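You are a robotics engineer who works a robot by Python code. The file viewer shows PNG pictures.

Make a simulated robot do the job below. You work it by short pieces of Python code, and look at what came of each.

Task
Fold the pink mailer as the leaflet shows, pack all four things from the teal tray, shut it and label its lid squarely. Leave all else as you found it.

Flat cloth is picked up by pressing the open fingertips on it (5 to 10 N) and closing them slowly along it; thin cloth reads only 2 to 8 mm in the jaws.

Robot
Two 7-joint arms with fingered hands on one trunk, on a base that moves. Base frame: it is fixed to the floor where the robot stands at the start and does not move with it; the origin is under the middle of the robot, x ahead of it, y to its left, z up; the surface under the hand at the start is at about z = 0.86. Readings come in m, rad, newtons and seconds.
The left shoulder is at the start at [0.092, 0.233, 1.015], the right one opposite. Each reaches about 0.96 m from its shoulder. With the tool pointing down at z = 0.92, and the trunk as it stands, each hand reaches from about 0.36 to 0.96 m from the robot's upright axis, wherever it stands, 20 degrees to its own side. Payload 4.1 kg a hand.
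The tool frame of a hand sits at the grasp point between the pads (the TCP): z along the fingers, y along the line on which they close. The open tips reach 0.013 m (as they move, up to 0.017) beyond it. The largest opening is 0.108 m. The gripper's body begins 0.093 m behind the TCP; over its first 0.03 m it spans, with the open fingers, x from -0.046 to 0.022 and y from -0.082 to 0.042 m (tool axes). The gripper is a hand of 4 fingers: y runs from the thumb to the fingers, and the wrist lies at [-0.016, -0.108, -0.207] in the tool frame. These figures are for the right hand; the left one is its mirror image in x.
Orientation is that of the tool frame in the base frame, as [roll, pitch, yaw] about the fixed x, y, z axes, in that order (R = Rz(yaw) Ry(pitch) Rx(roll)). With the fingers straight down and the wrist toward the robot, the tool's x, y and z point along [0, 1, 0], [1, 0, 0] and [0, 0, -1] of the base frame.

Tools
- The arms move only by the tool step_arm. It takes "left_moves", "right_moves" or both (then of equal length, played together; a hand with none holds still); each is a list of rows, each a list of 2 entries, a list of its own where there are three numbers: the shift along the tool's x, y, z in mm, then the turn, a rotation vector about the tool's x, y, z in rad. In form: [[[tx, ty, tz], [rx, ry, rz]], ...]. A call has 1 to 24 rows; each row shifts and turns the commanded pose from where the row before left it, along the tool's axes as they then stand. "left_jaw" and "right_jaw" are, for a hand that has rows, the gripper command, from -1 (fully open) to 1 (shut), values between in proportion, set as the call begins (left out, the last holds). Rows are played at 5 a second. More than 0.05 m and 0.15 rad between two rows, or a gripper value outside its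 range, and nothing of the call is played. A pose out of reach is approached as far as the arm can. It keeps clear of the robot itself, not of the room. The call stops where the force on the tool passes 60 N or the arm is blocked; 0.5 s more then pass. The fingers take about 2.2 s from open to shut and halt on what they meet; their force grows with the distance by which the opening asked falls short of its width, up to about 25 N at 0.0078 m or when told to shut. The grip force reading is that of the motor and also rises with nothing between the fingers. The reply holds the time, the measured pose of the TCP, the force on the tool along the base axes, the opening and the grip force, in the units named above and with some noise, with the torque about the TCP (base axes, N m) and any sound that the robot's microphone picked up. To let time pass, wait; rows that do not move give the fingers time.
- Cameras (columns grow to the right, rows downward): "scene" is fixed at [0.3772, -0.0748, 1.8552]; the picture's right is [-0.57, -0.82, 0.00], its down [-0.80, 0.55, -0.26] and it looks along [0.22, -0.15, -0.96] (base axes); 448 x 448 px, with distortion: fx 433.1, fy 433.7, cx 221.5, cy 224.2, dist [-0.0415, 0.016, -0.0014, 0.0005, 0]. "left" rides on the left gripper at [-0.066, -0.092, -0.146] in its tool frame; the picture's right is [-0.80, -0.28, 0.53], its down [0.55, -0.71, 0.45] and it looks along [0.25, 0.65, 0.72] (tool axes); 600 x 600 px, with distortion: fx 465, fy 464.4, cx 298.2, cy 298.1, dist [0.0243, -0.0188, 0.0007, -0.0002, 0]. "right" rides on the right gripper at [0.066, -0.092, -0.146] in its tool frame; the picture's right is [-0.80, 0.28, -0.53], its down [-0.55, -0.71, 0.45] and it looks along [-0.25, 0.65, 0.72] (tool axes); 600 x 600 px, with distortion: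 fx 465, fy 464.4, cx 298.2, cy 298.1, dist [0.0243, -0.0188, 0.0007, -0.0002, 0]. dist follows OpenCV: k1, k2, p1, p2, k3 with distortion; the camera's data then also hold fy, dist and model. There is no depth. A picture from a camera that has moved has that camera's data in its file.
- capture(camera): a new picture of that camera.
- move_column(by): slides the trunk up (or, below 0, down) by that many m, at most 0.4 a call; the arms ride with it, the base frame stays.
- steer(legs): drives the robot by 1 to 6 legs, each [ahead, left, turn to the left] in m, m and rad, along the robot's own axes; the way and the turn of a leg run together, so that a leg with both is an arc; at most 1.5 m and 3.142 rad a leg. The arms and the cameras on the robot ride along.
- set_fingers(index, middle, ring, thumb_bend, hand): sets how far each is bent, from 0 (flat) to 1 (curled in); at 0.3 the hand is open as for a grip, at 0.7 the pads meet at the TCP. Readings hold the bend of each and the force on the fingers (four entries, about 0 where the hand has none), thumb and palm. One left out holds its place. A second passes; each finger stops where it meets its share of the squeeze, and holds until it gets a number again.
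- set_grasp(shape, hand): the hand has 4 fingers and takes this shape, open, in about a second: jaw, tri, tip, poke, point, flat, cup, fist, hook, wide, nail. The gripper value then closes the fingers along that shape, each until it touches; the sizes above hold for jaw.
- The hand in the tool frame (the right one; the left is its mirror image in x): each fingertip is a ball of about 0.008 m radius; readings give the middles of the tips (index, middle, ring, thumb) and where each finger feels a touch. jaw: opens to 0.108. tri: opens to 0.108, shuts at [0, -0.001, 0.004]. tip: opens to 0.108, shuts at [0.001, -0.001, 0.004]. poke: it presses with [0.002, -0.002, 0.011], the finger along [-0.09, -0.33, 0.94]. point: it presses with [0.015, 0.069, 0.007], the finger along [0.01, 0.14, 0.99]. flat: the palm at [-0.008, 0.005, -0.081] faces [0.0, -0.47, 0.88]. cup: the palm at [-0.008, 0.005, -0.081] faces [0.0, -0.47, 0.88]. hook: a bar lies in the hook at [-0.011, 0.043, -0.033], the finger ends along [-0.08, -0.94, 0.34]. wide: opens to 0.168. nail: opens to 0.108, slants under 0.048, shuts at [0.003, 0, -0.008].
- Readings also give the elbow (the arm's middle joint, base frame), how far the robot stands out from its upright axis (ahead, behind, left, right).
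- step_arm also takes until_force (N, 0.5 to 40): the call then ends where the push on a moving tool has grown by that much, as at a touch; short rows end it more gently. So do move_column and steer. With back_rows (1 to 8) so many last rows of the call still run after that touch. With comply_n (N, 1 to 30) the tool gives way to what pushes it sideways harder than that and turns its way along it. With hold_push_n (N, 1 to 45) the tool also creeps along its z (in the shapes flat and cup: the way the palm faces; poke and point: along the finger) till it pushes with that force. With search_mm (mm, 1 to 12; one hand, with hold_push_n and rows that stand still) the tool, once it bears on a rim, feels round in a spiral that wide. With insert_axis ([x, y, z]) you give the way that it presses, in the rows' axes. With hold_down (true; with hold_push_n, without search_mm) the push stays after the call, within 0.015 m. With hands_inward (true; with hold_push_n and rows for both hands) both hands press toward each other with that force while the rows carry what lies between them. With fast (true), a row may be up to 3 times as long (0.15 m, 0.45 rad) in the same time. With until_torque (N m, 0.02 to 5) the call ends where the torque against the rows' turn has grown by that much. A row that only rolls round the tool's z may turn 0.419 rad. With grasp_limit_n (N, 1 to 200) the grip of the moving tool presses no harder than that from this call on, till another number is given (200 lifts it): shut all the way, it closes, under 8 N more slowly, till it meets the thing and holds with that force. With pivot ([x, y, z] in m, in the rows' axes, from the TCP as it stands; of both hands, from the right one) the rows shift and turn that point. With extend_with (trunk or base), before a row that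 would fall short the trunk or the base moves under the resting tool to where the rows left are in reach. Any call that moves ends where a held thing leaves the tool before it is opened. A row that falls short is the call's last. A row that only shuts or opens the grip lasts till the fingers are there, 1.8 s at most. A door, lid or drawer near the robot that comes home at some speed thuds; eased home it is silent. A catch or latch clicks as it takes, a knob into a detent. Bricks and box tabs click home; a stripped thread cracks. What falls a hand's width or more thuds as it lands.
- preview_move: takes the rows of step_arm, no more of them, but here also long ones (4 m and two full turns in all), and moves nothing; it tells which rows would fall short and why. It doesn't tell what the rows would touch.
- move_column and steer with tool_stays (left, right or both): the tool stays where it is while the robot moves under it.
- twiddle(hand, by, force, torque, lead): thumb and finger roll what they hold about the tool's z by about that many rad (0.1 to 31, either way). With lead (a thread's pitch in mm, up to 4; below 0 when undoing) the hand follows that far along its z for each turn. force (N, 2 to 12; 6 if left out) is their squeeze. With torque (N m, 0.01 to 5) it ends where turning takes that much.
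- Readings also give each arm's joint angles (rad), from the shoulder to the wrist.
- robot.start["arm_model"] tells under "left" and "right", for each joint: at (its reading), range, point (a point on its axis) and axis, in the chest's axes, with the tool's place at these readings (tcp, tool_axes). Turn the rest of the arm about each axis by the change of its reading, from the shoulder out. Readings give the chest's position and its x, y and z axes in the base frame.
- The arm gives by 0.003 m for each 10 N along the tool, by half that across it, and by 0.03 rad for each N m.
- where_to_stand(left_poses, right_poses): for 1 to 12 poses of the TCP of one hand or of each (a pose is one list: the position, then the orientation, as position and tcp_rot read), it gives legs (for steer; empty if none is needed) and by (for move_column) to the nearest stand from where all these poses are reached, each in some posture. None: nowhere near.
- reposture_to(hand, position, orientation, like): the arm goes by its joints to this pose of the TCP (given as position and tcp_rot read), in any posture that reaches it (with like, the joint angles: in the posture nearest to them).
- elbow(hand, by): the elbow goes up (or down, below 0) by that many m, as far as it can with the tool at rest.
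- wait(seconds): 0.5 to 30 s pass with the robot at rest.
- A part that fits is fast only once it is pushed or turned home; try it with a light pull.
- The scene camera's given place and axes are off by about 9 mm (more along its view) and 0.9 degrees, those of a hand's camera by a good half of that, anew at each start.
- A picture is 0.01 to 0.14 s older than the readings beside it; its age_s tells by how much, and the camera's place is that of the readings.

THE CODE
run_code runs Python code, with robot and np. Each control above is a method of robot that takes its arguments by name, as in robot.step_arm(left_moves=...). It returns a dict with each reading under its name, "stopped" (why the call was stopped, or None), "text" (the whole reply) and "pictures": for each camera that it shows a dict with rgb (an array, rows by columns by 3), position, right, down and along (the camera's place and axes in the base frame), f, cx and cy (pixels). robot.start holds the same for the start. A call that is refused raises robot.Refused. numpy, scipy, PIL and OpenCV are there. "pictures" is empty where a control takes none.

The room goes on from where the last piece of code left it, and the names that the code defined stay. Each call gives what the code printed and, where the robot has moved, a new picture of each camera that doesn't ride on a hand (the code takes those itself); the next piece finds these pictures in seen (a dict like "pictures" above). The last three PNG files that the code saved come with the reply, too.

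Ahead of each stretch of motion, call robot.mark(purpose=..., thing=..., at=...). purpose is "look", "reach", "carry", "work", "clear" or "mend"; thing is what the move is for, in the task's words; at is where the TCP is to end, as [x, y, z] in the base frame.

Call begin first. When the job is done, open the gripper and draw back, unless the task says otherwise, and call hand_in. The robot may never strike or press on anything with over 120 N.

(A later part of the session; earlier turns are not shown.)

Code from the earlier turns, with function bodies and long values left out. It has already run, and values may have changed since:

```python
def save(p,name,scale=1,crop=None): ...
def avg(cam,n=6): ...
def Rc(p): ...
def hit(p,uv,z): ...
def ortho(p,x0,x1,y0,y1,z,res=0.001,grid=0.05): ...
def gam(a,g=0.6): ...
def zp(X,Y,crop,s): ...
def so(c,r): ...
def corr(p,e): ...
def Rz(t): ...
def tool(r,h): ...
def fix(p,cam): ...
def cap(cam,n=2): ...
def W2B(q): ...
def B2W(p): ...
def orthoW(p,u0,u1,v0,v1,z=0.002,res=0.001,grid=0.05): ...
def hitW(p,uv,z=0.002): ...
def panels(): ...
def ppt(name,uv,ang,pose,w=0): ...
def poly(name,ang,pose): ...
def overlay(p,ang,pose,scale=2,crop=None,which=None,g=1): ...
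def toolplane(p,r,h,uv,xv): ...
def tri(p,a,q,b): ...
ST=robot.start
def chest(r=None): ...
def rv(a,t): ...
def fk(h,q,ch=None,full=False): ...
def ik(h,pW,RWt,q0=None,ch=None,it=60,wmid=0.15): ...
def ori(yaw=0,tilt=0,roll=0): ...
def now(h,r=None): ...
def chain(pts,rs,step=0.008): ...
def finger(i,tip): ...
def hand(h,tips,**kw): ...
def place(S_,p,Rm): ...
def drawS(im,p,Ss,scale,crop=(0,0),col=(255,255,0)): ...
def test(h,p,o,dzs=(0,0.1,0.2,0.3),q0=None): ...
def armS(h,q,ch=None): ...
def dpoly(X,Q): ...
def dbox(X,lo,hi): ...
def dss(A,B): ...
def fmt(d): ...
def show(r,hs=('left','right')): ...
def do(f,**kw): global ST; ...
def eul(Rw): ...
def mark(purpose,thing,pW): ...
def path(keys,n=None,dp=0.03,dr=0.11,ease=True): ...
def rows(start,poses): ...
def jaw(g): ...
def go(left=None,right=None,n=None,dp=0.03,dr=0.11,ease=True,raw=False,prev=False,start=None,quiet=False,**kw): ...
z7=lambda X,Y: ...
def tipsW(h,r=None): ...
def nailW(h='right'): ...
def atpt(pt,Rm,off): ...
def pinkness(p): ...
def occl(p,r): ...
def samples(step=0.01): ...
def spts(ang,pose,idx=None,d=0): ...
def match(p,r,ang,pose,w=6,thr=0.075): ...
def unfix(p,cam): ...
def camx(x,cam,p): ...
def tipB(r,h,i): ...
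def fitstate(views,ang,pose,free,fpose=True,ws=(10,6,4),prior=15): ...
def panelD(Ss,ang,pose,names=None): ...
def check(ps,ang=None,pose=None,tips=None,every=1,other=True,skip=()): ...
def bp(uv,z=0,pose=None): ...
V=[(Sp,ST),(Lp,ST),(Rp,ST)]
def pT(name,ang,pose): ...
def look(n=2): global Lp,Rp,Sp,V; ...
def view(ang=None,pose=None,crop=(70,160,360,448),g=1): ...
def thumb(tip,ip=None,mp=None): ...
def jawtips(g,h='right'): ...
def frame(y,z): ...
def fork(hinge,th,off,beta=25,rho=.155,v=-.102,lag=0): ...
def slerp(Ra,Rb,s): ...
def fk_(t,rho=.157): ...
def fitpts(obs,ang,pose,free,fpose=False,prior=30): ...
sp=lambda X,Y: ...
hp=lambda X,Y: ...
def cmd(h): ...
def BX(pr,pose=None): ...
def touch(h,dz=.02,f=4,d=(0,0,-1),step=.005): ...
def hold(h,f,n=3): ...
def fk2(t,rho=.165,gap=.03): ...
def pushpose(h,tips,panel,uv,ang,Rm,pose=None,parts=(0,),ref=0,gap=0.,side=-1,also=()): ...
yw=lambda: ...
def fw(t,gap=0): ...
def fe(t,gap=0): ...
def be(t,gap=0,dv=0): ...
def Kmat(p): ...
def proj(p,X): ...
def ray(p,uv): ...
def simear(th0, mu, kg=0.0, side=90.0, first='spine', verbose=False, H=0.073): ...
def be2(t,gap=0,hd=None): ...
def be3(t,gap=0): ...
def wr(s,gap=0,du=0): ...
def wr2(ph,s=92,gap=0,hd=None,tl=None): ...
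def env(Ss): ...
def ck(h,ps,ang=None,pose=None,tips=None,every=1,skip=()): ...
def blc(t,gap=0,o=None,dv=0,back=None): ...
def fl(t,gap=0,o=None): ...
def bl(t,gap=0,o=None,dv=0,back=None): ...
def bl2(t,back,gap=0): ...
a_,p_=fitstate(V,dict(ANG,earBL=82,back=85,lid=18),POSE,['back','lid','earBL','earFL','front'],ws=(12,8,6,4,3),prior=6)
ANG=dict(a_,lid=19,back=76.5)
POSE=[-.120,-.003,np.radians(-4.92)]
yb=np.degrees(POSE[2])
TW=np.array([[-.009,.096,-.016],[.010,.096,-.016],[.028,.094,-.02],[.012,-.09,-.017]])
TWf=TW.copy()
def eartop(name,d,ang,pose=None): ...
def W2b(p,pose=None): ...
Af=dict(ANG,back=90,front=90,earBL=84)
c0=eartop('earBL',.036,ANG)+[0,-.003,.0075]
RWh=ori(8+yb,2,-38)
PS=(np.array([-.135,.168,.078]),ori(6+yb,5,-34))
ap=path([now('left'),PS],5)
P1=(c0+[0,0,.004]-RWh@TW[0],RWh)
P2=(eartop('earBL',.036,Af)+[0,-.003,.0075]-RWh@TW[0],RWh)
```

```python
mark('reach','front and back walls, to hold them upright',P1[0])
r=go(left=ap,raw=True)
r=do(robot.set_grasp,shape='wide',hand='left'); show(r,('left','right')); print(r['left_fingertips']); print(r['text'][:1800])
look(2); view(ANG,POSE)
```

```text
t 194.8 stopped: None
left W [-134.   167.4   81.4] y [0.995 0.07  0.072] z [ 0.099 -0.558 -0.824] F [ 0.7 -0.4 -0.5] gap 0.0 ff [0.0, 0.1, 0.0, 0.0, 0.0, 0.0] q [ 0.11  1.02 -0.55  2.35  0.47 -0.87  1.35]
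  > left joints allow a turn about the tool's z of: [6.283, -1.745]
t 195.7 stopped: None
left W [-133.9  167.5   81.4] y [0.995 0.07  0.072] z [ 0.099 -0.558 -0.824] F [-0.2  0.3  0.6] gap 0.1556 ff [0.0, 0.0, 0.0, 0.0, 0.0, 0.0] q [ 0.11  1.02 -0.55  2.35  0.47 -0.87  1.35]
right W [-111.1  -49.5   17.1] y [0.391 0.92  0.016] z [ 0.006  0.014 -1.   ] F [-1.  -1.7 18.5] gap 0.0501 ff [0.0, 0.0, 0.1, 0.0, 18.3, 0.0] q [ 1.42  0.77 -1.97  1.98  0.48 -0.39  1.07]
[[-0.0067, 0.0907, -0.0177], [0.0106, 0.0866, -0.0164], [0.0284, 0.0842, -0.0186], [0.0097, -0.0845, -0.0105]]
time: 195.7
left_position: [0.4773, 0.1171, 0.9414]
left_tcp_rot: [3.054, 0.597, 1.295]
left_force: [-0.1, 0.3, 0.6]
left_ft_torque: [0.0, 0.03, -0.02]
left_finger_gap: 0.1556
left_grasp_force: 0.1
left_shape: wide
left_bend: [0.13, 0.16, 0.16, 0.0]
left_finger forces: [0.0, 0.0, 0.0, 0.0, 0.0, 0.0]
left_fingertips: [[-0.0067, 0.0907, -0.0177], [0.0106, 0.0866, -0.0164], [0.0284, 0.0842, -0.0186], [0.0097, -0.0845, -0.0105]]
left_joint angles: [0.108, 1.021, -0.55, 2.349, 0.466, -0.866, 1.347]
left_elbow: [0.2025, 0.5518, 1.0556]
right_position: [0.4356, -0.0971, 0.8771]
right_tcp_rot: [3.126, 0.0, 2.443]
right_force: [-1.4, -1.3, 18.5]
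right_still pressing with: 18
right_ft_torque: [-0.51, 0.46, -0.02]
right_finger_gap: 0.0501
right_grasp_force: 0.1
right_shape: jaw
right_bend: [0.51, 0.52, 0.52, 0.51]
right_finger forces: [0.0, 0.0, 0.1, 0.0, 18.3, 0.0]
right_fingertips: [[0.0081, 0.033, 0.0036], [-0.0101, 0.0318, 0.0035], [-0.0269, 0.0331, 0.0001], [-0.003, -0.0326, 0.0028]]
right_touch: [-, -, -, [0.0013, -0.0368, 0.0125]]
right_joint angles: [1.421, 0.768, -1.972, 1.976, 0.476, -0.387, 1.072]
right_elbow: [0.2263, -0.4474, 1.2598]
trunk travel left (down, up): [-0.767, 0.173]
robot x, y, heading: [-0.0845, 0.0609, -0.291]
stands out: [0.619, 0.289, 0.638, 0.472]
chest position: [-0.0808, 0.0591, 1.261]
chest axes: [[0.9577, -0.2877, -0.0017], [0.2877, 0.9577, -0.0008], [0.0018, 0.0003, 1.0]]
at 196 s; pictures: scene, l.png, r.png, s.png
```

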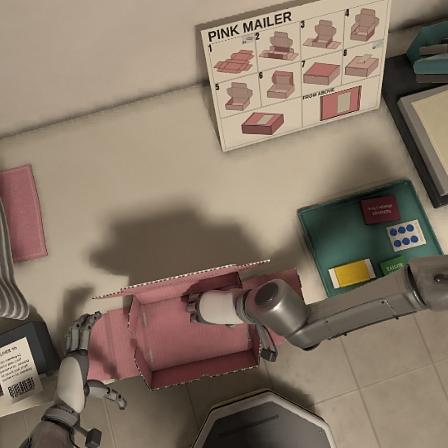

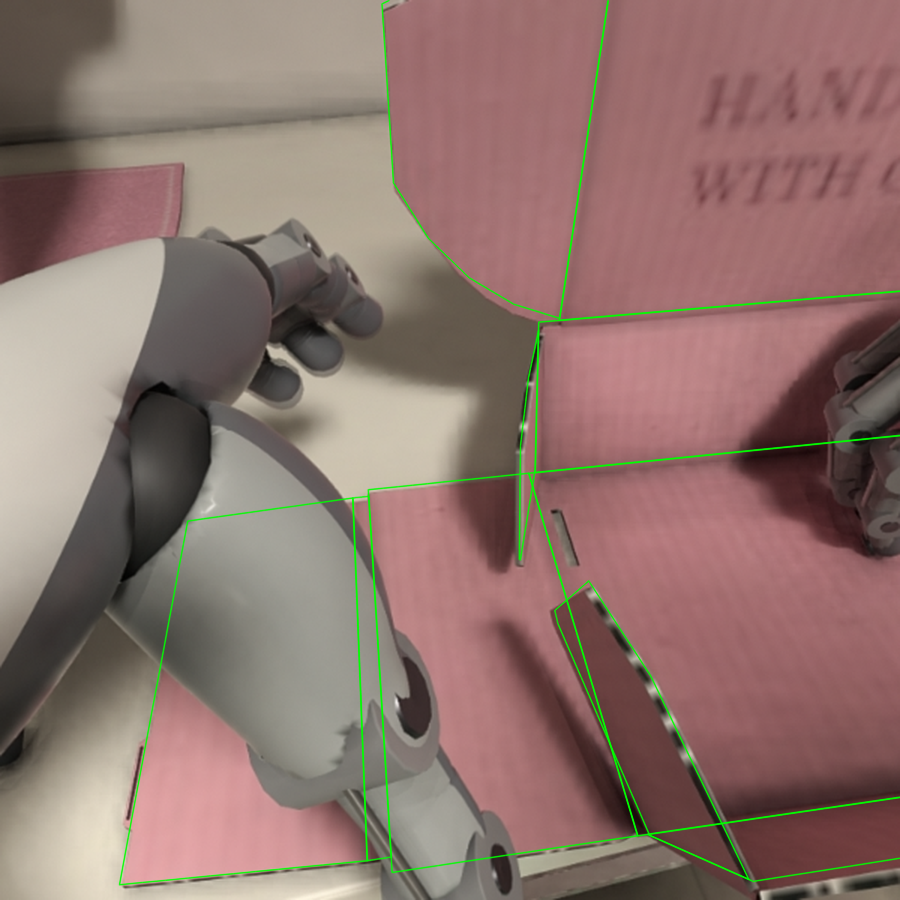

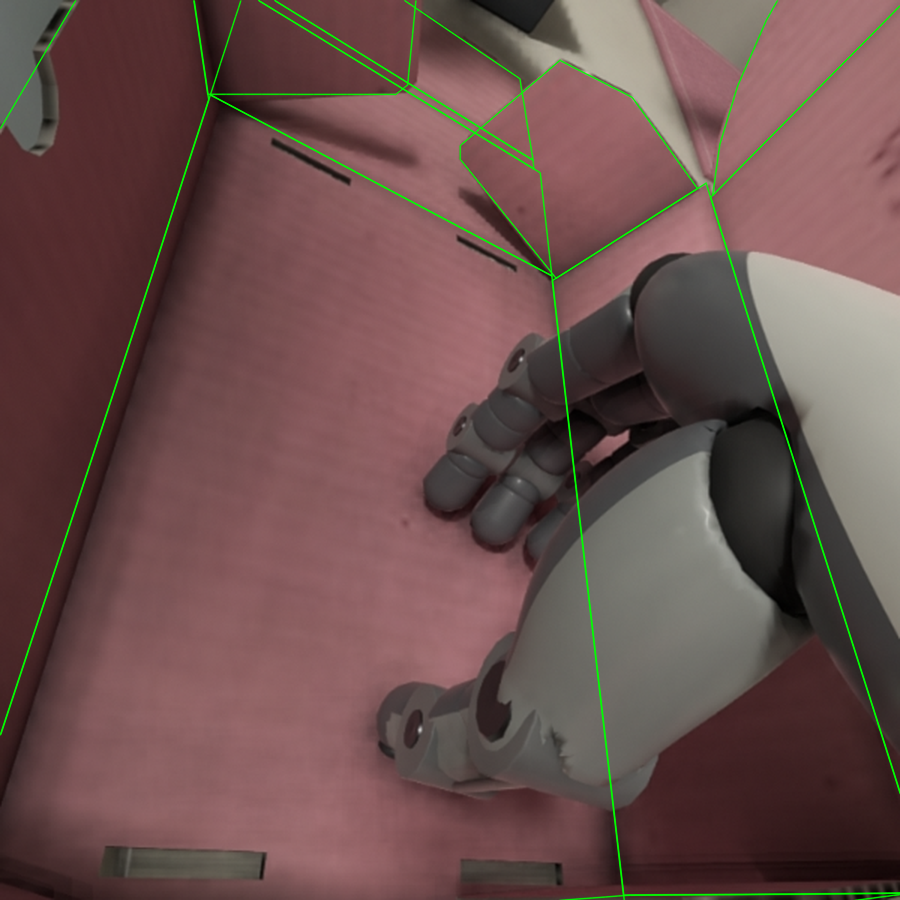

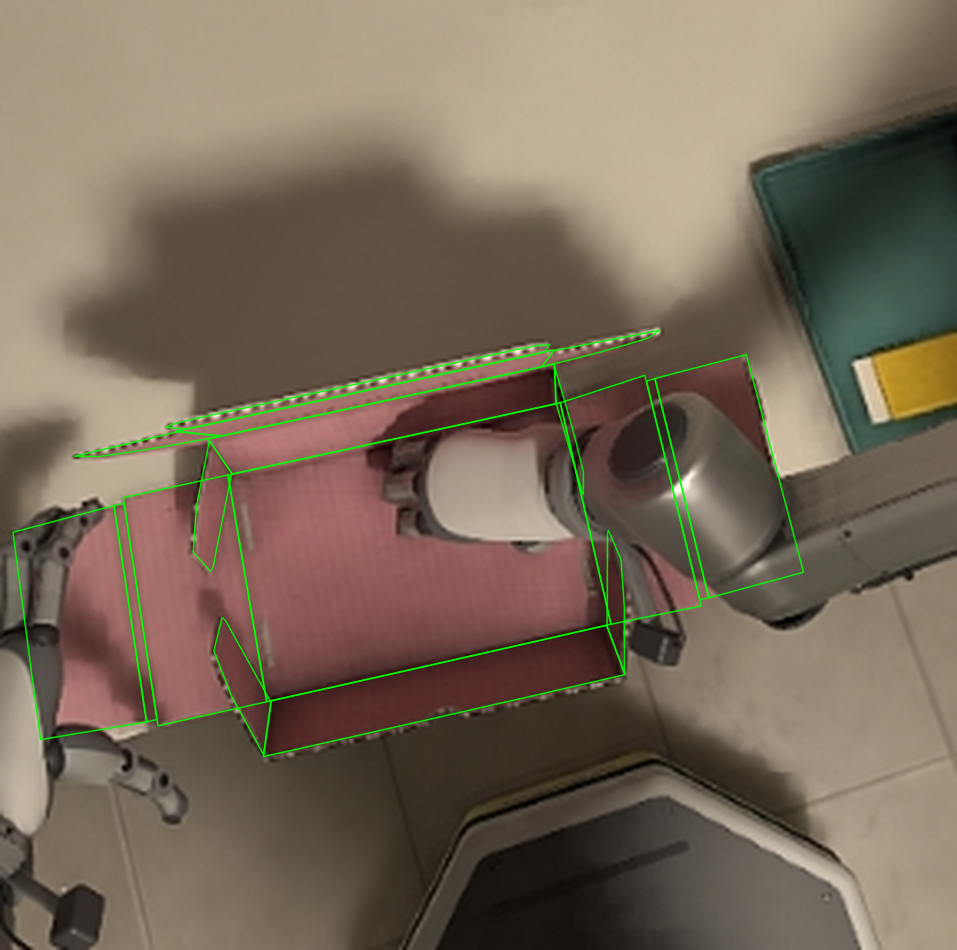

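```python
r=robot.capture(camera='left'); print(r.keys()); print(r.get('left_fingertips'))
a_,p_=fitstate(V,ANG,POSE,['back','lid','earBL','earFL','front'],ws=(4,3),prior=3)
```

```text
dict_keys(['stopped', 'text', 'taken', 'pictures'])
None
n [127, 65, 20] pose [-120.5   -3.3] -4.81 {'back': '77.1±0.8', 'lid': '17.2±1.2', 'earBL': '72.6±0.5', 'earFL': '76.5±0.8', 'front': '65.6±0.4'}
at 196 s; pictures: none, as the robot has not moved
```

```python
ANG=dict(a_); POSE=p_; yb=np.degrees(POSE[2])
TW=np.array([[-.0065,.096,-.019],[.0106,.092,-.018],[.028,.09,-.02],[.011,-.09,-.013]])
RWh=ori(8+yb,1,-40)
c0=eartop('earBL',.036,ANG)+Rz(POSE[2])@[0,-.002,.008]
P1=(c0+[0,0,.005]-RWh@TW[0],RWh)
ap=path([now('left'),(P1[0]+[0,.022,.004],RWh),P1],6)
ck('left',ap,ANG,tips=TW)
r=go(left=ap,raw=True); print(r['left_fingertips']); print([(W2b(t)*1e3).round(1) for t in tipsW('left')])
look(2); view(ANG,POSE)
```

```text
0 [-138  160   80] e0 m0.17  LR 167
1 [-143  148   77] e0 m0.17  LR 155
2 [-147  135   74] e0 m0.17  LR 141
3 [-148  121   72] e0 m0.17  LR 127
4 [-148  109   70] e0 m0.17  [idx:earBL 7] [mid:earBL 8] LR 115
5 [-148  101   68] e0 m0.17  [idx:earBL 5] [mid:earBL -0] [thb:front 11] LR 106
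t 197.5 stopped: None
left W [-149.6  100.2   65.8] y [0.998 0.062 0.01 ] z [ 0.048 -0.642 -0.765] F [-0.3 -0.1  0.1] gap 0.1675 ff [0.0, 0.1, 0.1, 0.1, 0.1, 0.0] q [ 0.14  0.87 -0.64  2.36  0.41 -0.92  1.4 ]
  > left joints allow a turn about the tool's z of: [6.283, -1.745]
[[-0.0089, 0.0913, -0.0189], [0.0096, 0.0911, -0.0171], [0.028, 0.092, -0.0232], [0.0101, -0.0908, -0.0166]]
[array([ 51.7, 119.3,  86.9]), array([ 49.8, 132.1,  73.7]), array([ 48.1, 150.1,  66.5]), array([-130.2,  105.7,   71.1])]
at 198 s; pictures: scene, l.png, r.png, s.png
```

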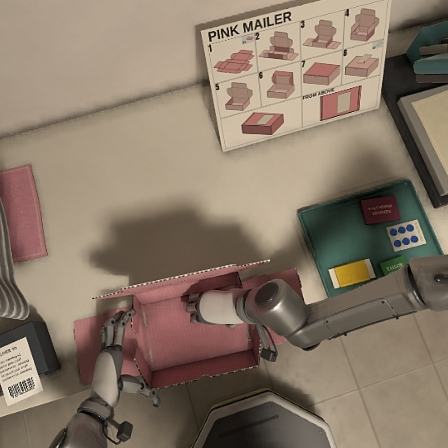

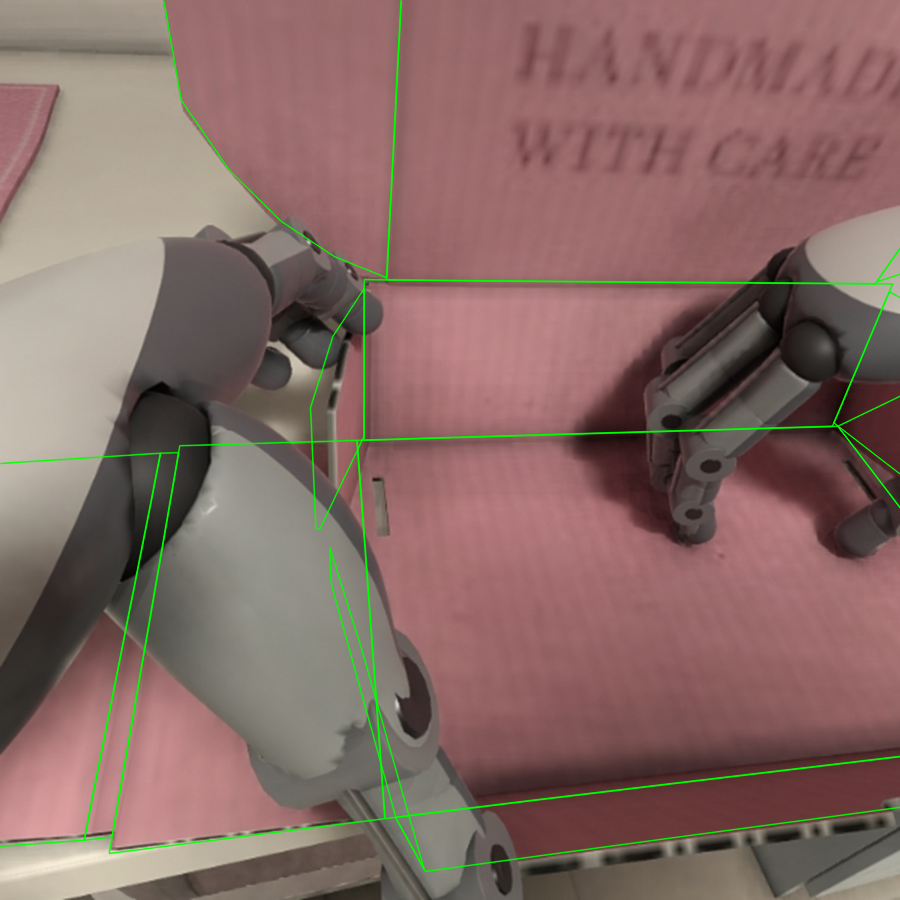

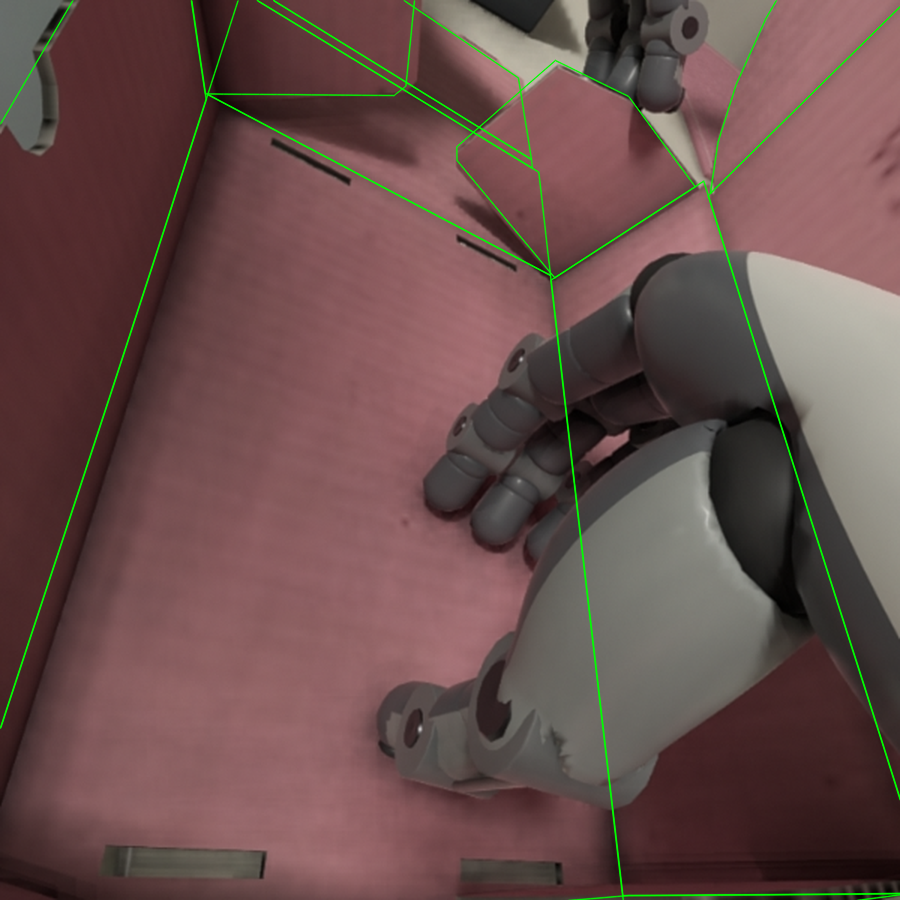

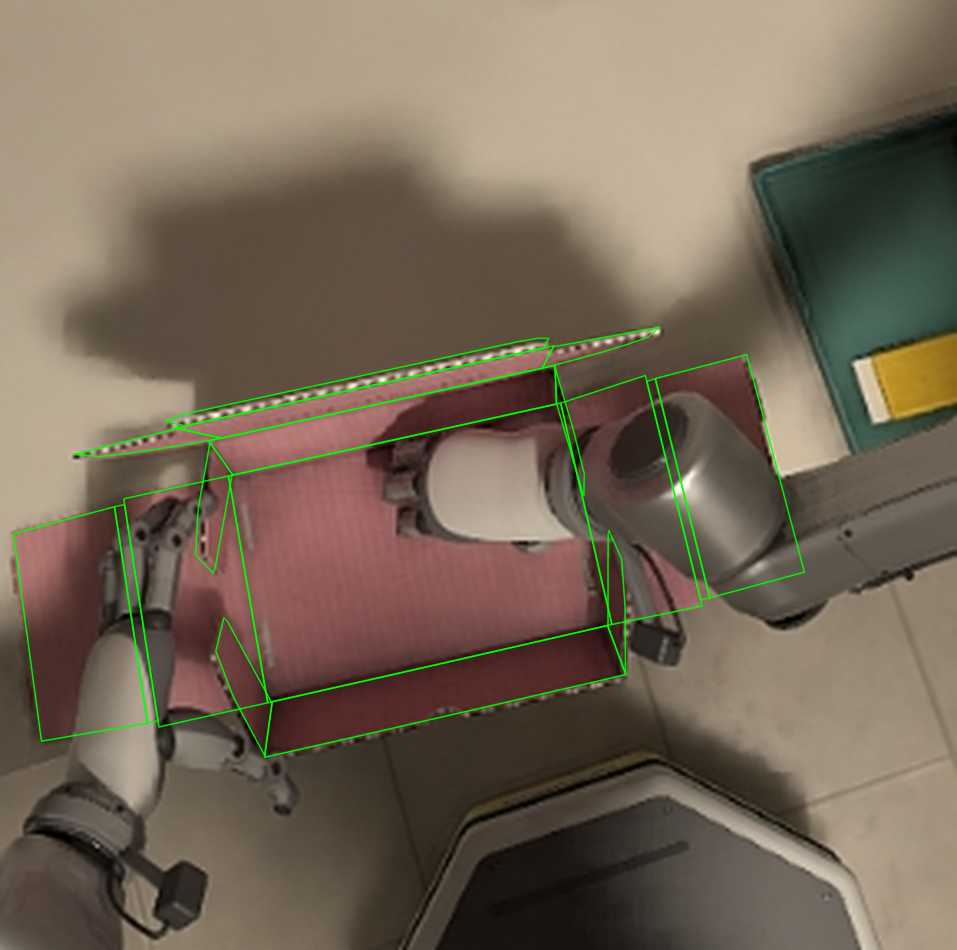

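```python
TW=np.array(ST['left_fingertips']); p,Rm=now('left'); ib=W2b(tipsW('left')[0]); Rb_=Rz(POSE[2])
def toI(b): return (p+Rb_@(np.array(b)-ib),Rm)
ps=[toI(b) for b in([.056,.1175,.087],[.058,.116,.0845],[.0575,.1155,.082],[.0565,.115,.080])]
mark('work','hold the back wall upright by its ear',toI([.04,.112,.0755])[0])
r=go(left=ps,raw=True,until_force=1.5); print([(W2b(t)*1e3).round(1) for t in tipsW('left')], r['left_touch'])
look(2)
a_,p_=fitstate(V,dict(ANG,earBL=86,back=79),POSE,['back','lid','earBL'],ws=(8,4,3),prior=5)
view(a_,p_)
```

```text
t 199.3 stopped: stopped in row 4 (left hand): the force on the tool changed by as much as was asked; the commanded pose now lies on the row's line, as far along as the tool got
left W [-144.3   95.3   60.6] y [0.998 0.062 0.013] z [ 0.05  -0.642 -0.765] F [0.4 0.1 1.4] gap 0.1679 ff [0.7, 0.4, 0.0, 0.0, 0.2, 0.1] q [ 0.14  0.85 -0.65  2.33  0.4  -0.92  1.4 ]
  > left joints allow a turn about the tool's z of: [6.283, -1.745]
  > stopped in row 4 (left hand): the force on the tool changed by as much as was asked; the commanded pose now lies on the row's line, as far along as the tool got
[array([ 57.2, 115.6,  82.4]), array([ 56.1, 129.1,  69.8]), array([ 53.7, 145.7,  61.5]), array([-124. ,  102.1,   64.4])] [[-0.0031, 0.0911, -0.0179], [0.0053, 0.0905, -0.0148], None, None]
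n [246, 29, 16] pose [-120.7   -2. ] -5.04 {'back': '68.8±0.3', 'lid': '30.3±0.4', 'earBL': '84.3±0.8'}
at 199 s; pictures: scene, l.png, r.png, s.png
```

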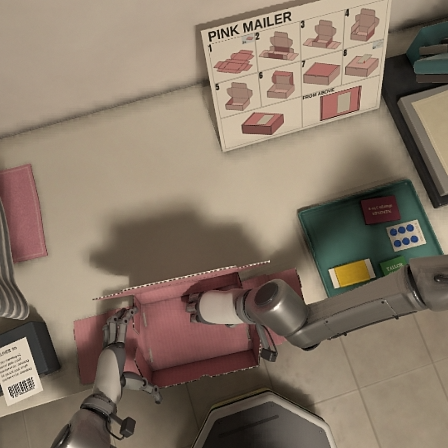

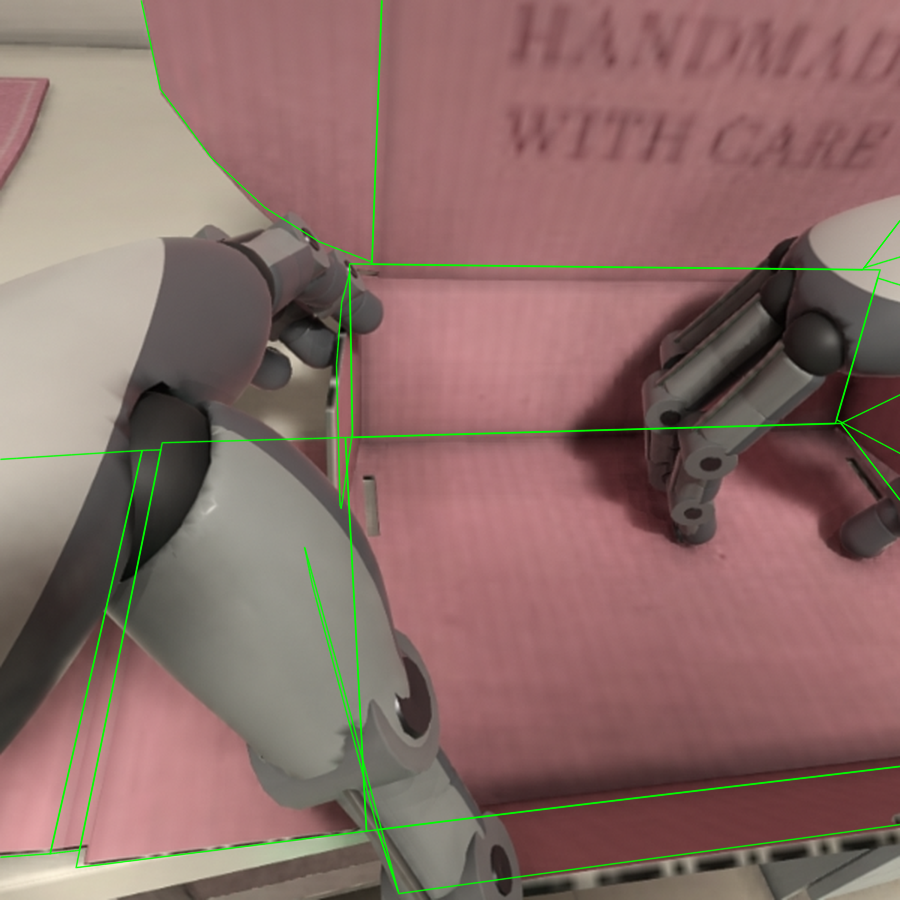

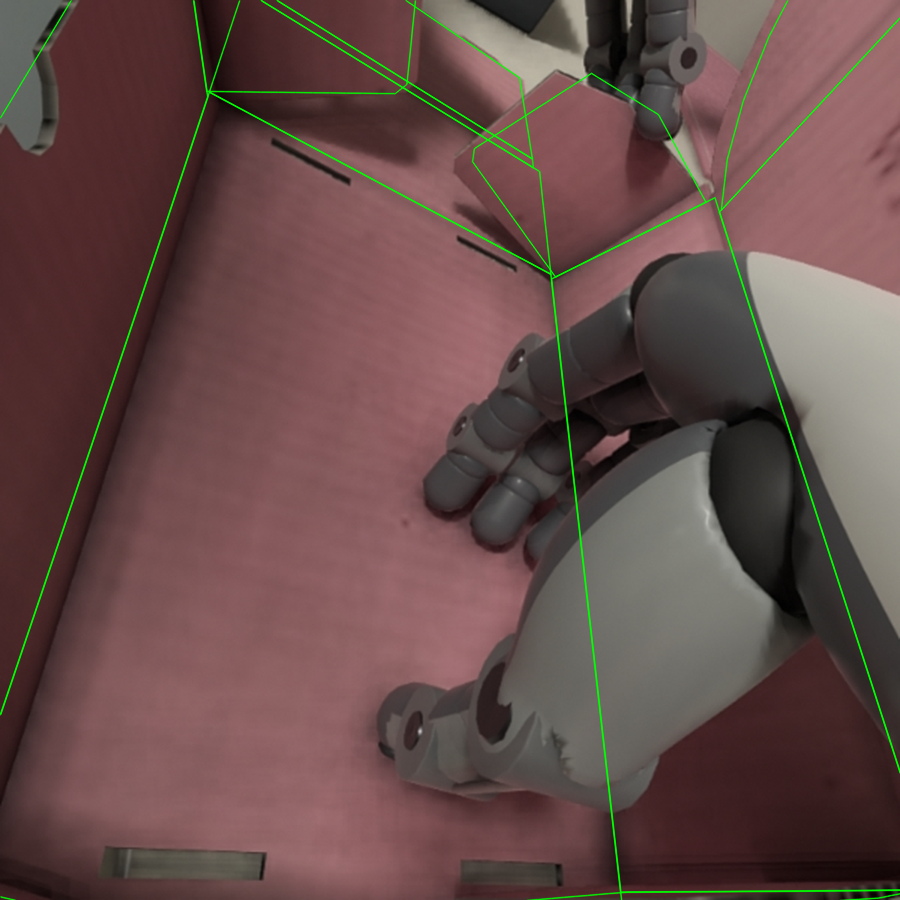

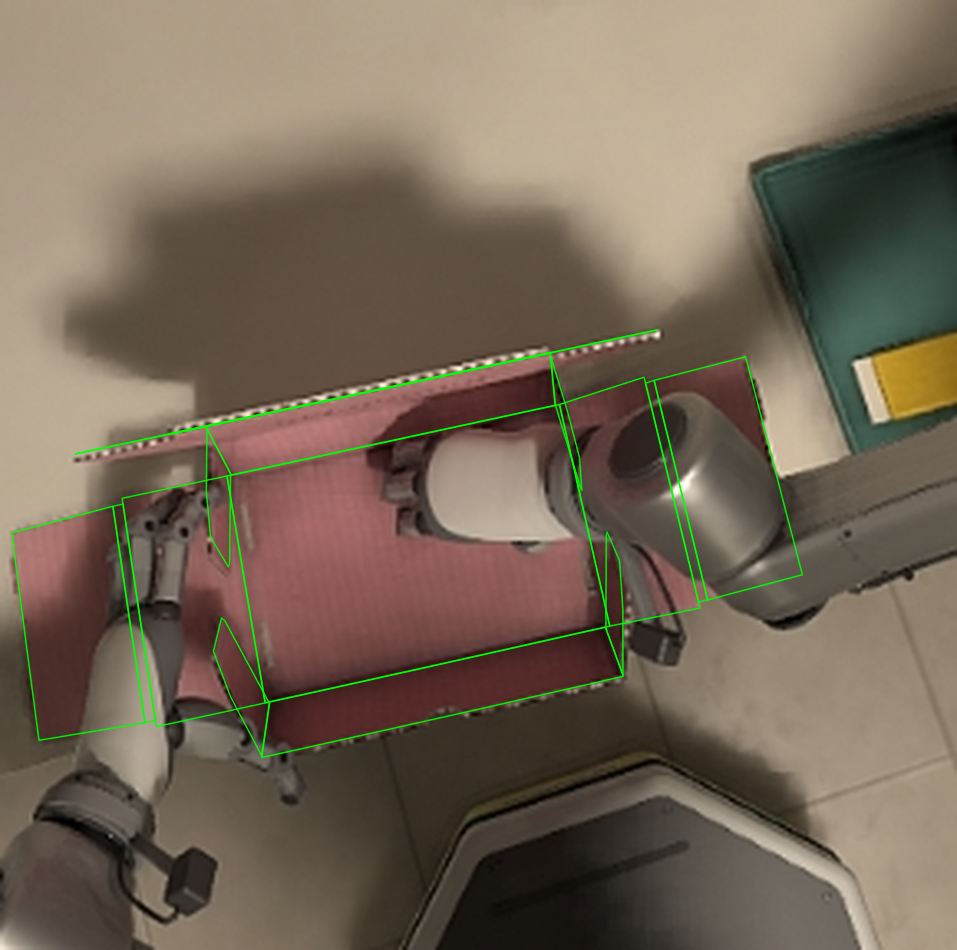

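```python
p,Rm=now('left')
e0=eartop('earBL',.037,dict(ANG,back=77.5,earBL=82))
ps=[]
for th,f in((80,.4),(83.5,.7),(87,.9),(90,1),(91,1)):
    d=eartop('earBL',.037,dict(ANG,back=th,earBL=82))-e0
    ps.append((p+d+Rb_@[0,-.003*f,-.002*f],Rm))
r=go(left=ps,raw=True); print([(W2b(t)*1e3).round(1) for t in tipsW('left')], r['left_touch']); show(r,('right',))
look(2)
a_,p_=fitstate(V,dict(ANG,earBL=86,back=90,lid=19),POSE,['back','lid','earBL'],ws=(6,4,3),prior=3)
view(a_,p_)
```

```text
t 200.7 stopped: None
left W [-161.    94.3   51.2] y [0.998 0.062 0.02 ] z [ 0.055 -0.64  -0.767] F [ 0.9 -0.9  3.1] gap 0.1679 ff [2.0, 1.0, 0.0, 0.1, 0.1, 0.1] q [ 0.09  0.84 -0.65  2.35  0.35 -0.91  1.39]
  > left joints allow a turn about the tool's z of: [6.283, -1.745]
[array([ 40.6, 113.1,  73.7]), array([ 40.1, 127.3,  62.2]), array([ 37.3, 143.2,  52.8]), array([-140.6,  100.1,   55.4])] [[-0.003, 0.093, -0.0188], [0.005, 0.094, -0.0128], None, None]
t 200.7 stopped: None
right W [-111.   -49.6   17. ] y [0.391 0.92  0.015] z [ 0.006  0.013 -1.   ] F [-0.7 -0.6 17.5] gap 0.0505 ff [0.0, 0.1, 0.0, 0.0, 17.8, 0.0] q [ 1.42  0.77 -1.97  1.98  0.48 -0.39  1.07]
  > left joints allow a turn about the tool's z of: [6.283, -1.745]
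n [116, 41, 32] pose [-120.2   -0.9] -4.89 {'back': '89.5±0.3', 'lid': '18.5±0.4', 'earBL': '86.3±0.5'}
at 201 s; pictures: scene, l.png, r.png, s.png
```

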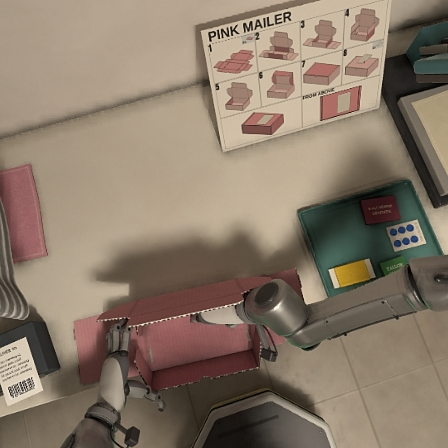

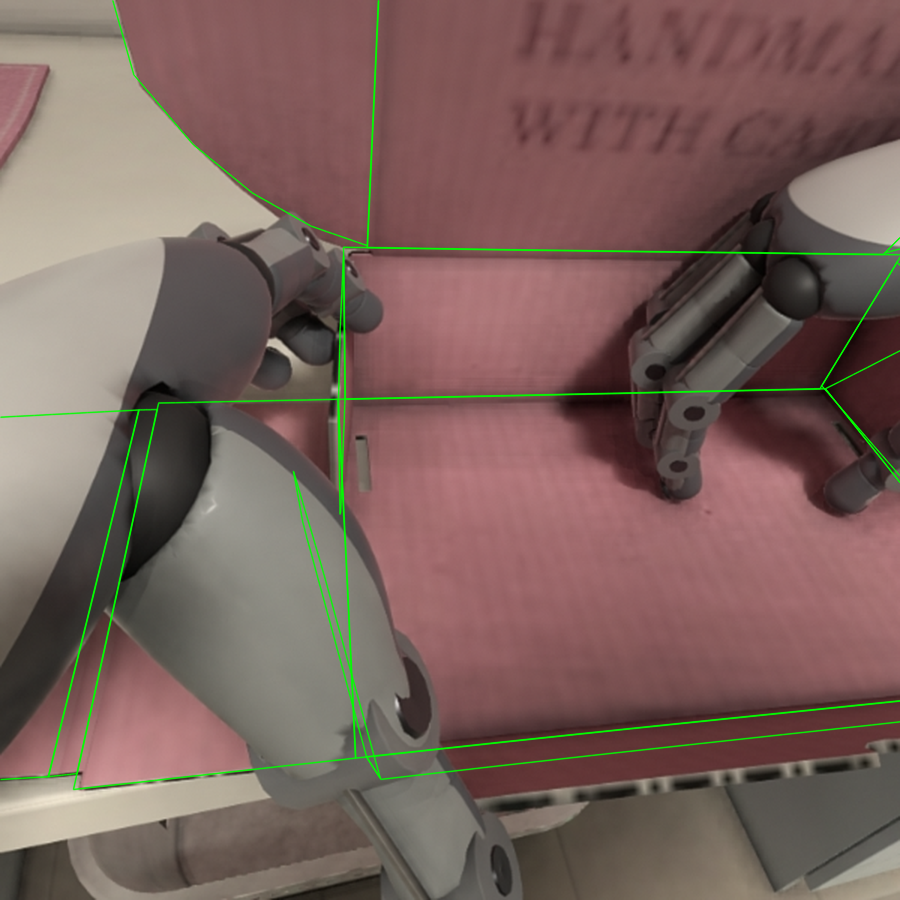

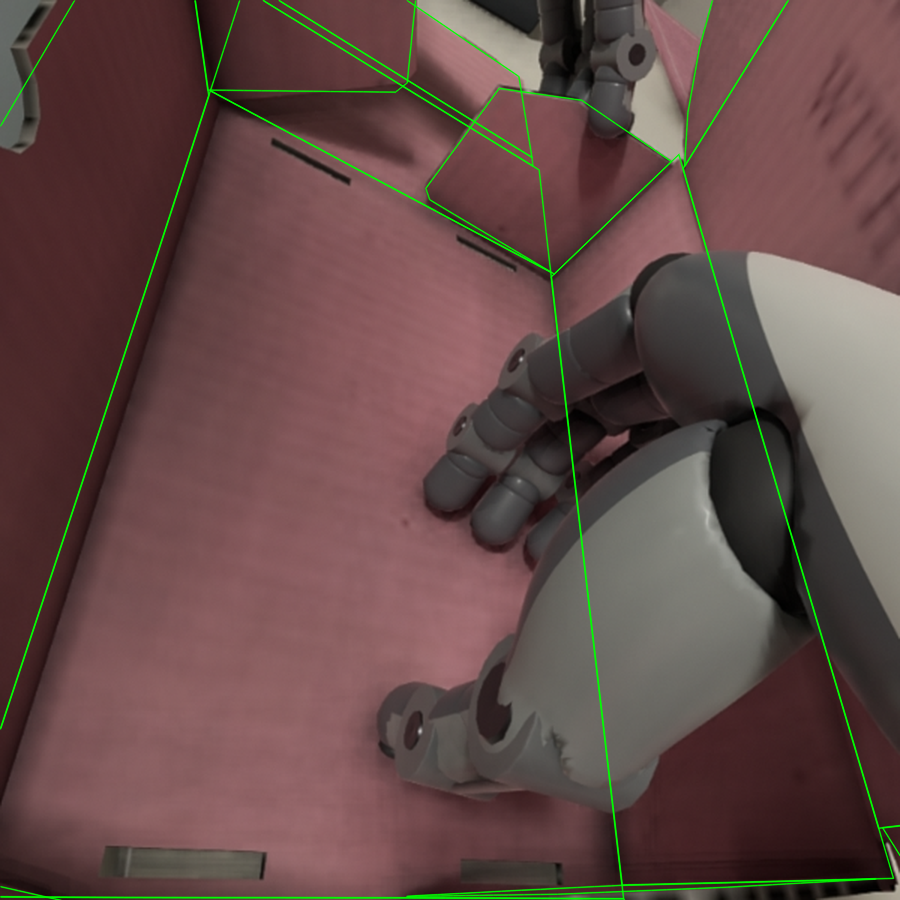

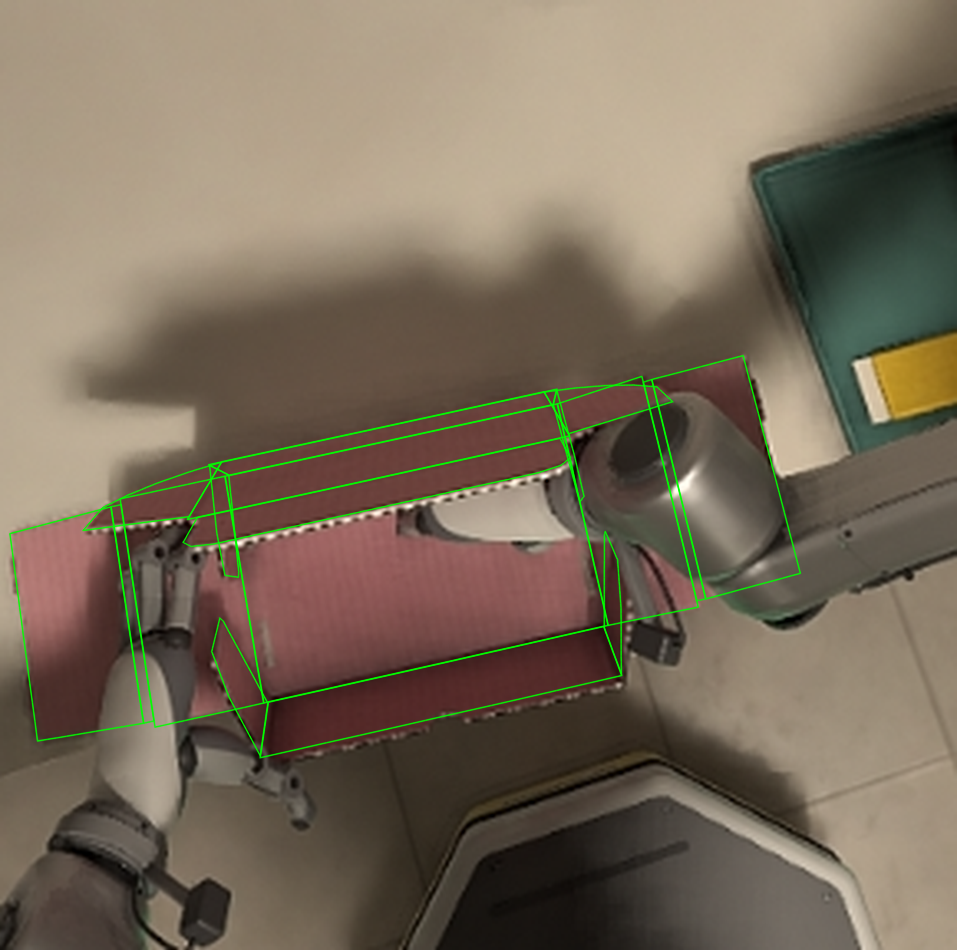

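```python
ANG=dict(a_)
mark('work','hold the front wall upright',now('left')[0])
r=do(robot.set_fingers,thumb_bend=0.455,hand='left'); show(r,('left','right')); print(r['left_bend'],r['left_fingertips'],r['left_touch']); print([(W2b(t)*1e3).round(1) for t in tipsW('left')])
look(2)
a_,p_=fitstate(V,dict(ANG,front=86),POSE,['back','lid','earBL','front','earFL','earFR'],ws=(10,6,4,3),prior=4)
view(a_,p_)
```

```text
t 202.0 stopped: None
left W [-161.4   94.4   51.4] y [0.998 0.061 0.021] z [ 0.055 -0.64  -0.766] F [-2.4  0.5  2.9] gap 0.1375 ff [2.7, 1.5, 0.0, 0.0, 0.7, 0.0] q [ 0.09  0.84 -0.65  2.35  0.35 -0.91  1.39]
right W [-111.1  -49.5   17.4] y [0.391 0.92  0.015] z [ 0.006  0.013 -1.   ] F [-0.3 -0.5 18.6] gap 0.0496 ff [0.0, 0.0, 0.0, 0.0, 18.5, 0.0] q [ 1.43  0.77 -1.97  1.98  0.48 -0.39  1.07]
[0.11, 0.13, 0.1, 0.29] [[-0.0092, 0.0921, -0.0199], [0.0104, 0.0931, -0.0187], [0.028, 0.092, -0.0232], [0.0071, -0.0577, 0.0035]] [[-0.0032, 0.0938, -0.0191], [0.0052, 0.0954, -0.0131], None, [0.0022, -0.0367, -0.0283]]
[array([ 40.9, 112.8,  74.5]), array([ 40.1, 127.1,  61. ]), array([ 36.9, 143.2,  53.2]), array([-106.3,   88.8,   42.9])]
n [118, 76, 42] pose [-119.5   -1.4] -4.89 {'back': '90.3±0.2', 'lid': '17.7±0.3', 'earBL': '86.9±0.6', 'front': '80.5±0.2', 'earFL': '86.5±0.7', 'earFR': '76.7±2.4'}
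at 202 s; pictures: scene, l.png, r.png, s.png
```

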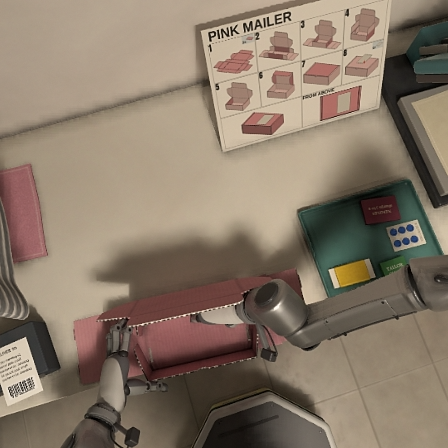

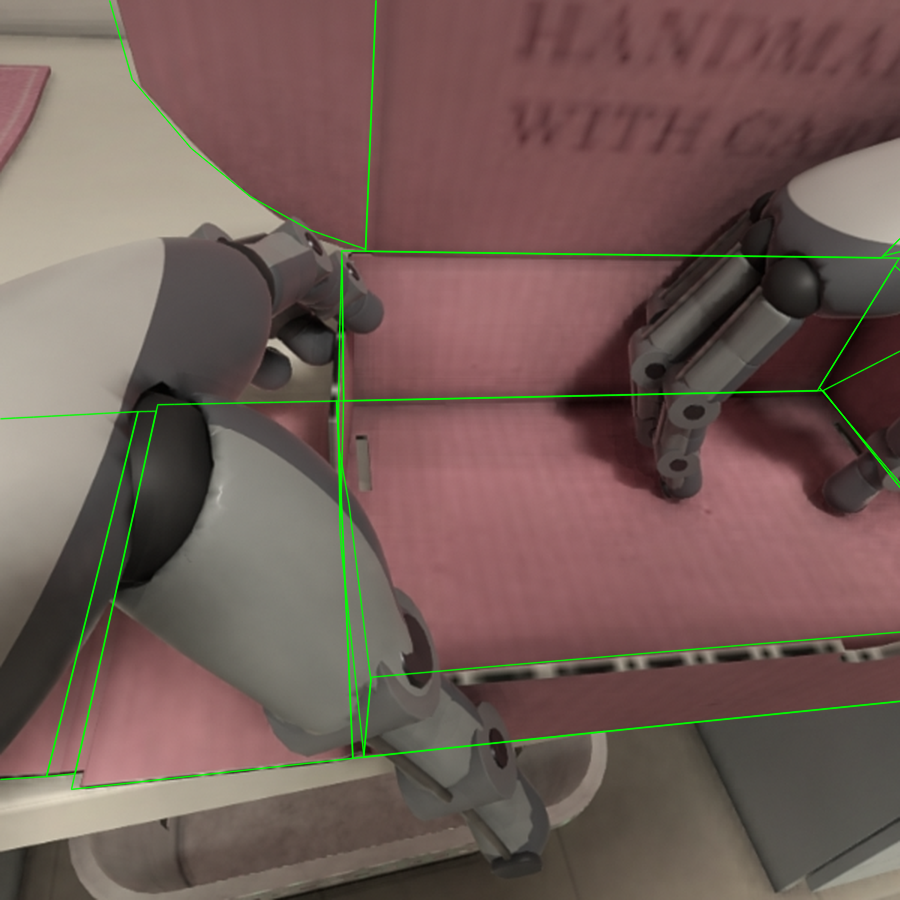

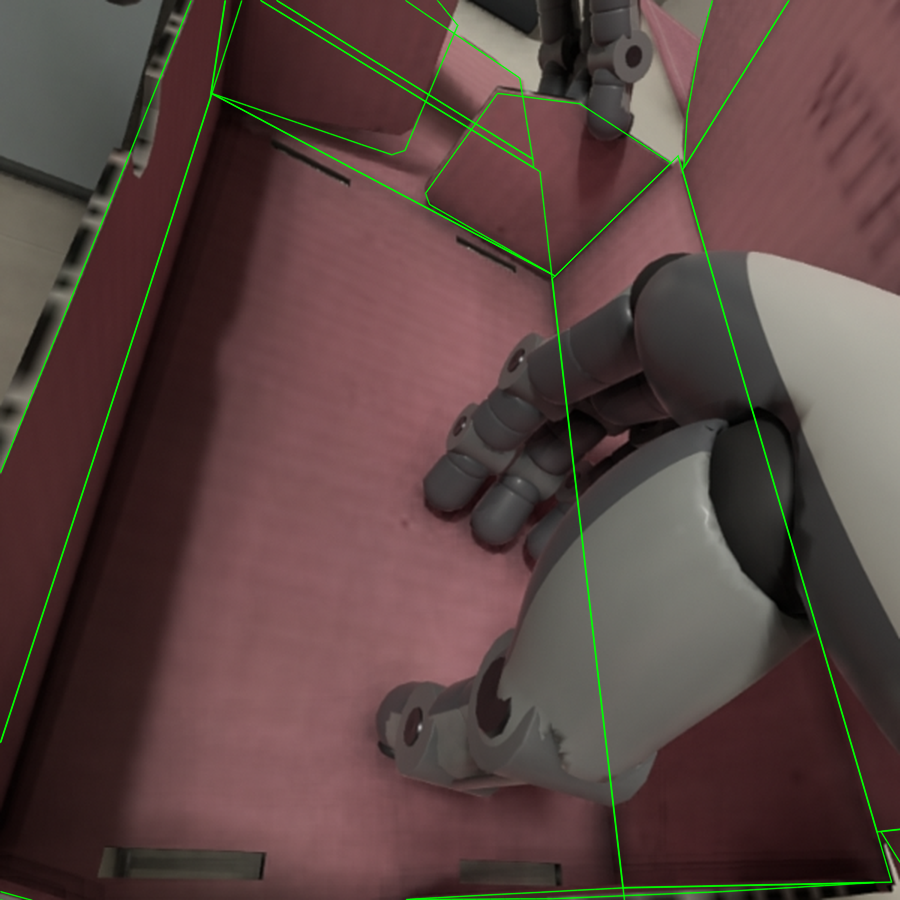

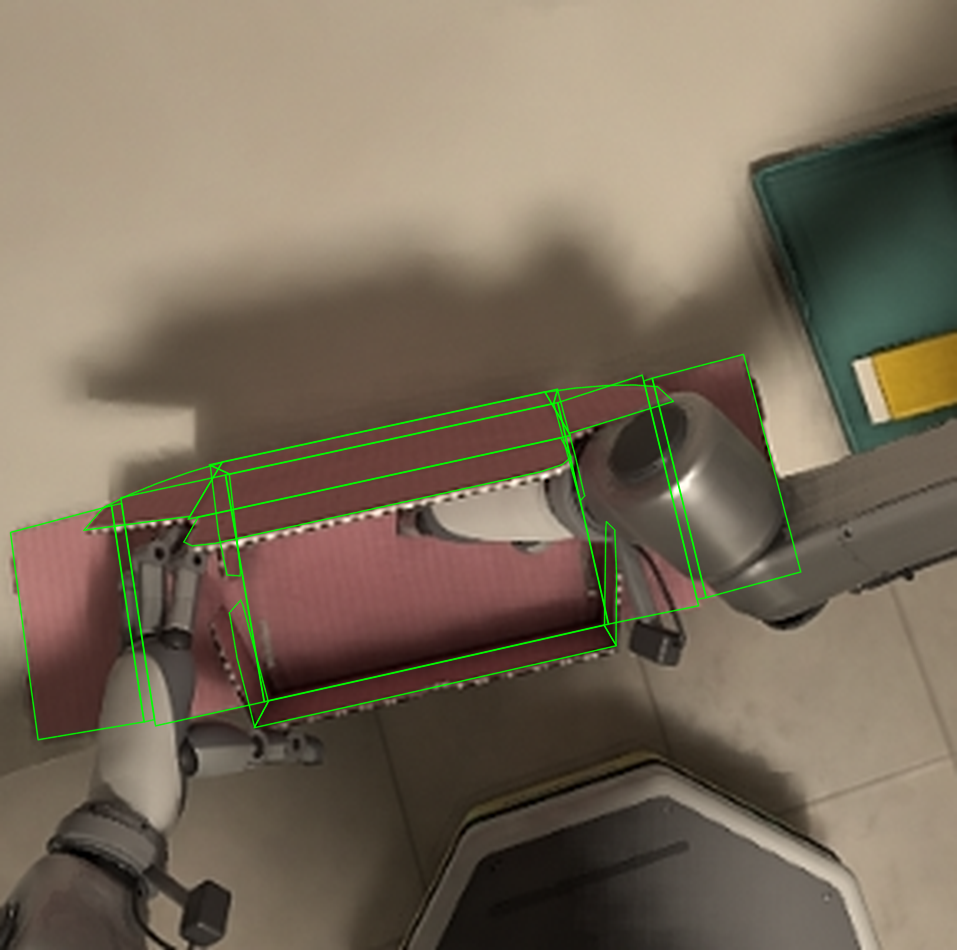

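```python
r=do(robot.wait,seconds=0.5); show(r,('left','right')); print(r['left_bend'],r['left_fingertips'],r['left_touch']); print([(W2b(t)*1e3).round(1) for t in tipsW('left')])
look(2)
a_,p_=fitstate(V,dict(ANG,front=87,earFL=76),POSE,['back','lid','earBL','front','earFL','earFR'],ws=(10,6,4,3),prior=4)
view(a_,p_)
```

```text
t 202.5 stopped: None
left W [-161.5   94.4   51.4] y [0.998 0.063 0.021] z [ 0.057 -0.64  -0.766] F [-1.7  1.8  3.5] gap 0.1346 ff [2.9, 1.6, 0.1, 0.0, 1.0, 0.1] q [ 0.09  0.84 -0.65  2.35  0.35 -0.91  1.39]
right W [-111.1  -49.5   17.2] y [0.39  0.921 0.017] z [ 0.006  0.015 -1.   ] F [ 0.1 -0.4 18.3] gap 0.0499 ff [0.1, 0.0, 0.0, 0.1, 17.9, 0.0] q [ 1.42  0.77 -1.97  1.98  0.48 -0.39  1.07]
[0.11, 0.13, 0.1, 0.26] [[-0.0092, 0.0921, -0.0199], [0.0104, 0.0931, -0.0187], [0.028, 0.092, -0.0232], [0.0075, -0.0546, 0.0043]] [[-0.0039, 0.0947, -0.0186], [0.0052, 0.0949, -0.0128], None, [0.0012, -0.0349, -0.0302]]
[array([ 40.8, 113.1,  74.5]), array([ 39.9, 127.4,  61. ]), array([ 36.6, 143.4,  53.2]), array([-103.3,   89. ,   42.1])]
n [125, 70, 42] pose [-119.3   -1.4] -4.87 {'back': '90.3±0.2', 'lid': '17.7±0.3', 'earBL': '86.6±0.6', 'front': '84.0±0.2', 'earFL': '76.0±3.9', 'earFR': '79.3±4.0'}
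at 203 s; pictures: scene, l.png, r.png, s.png
```

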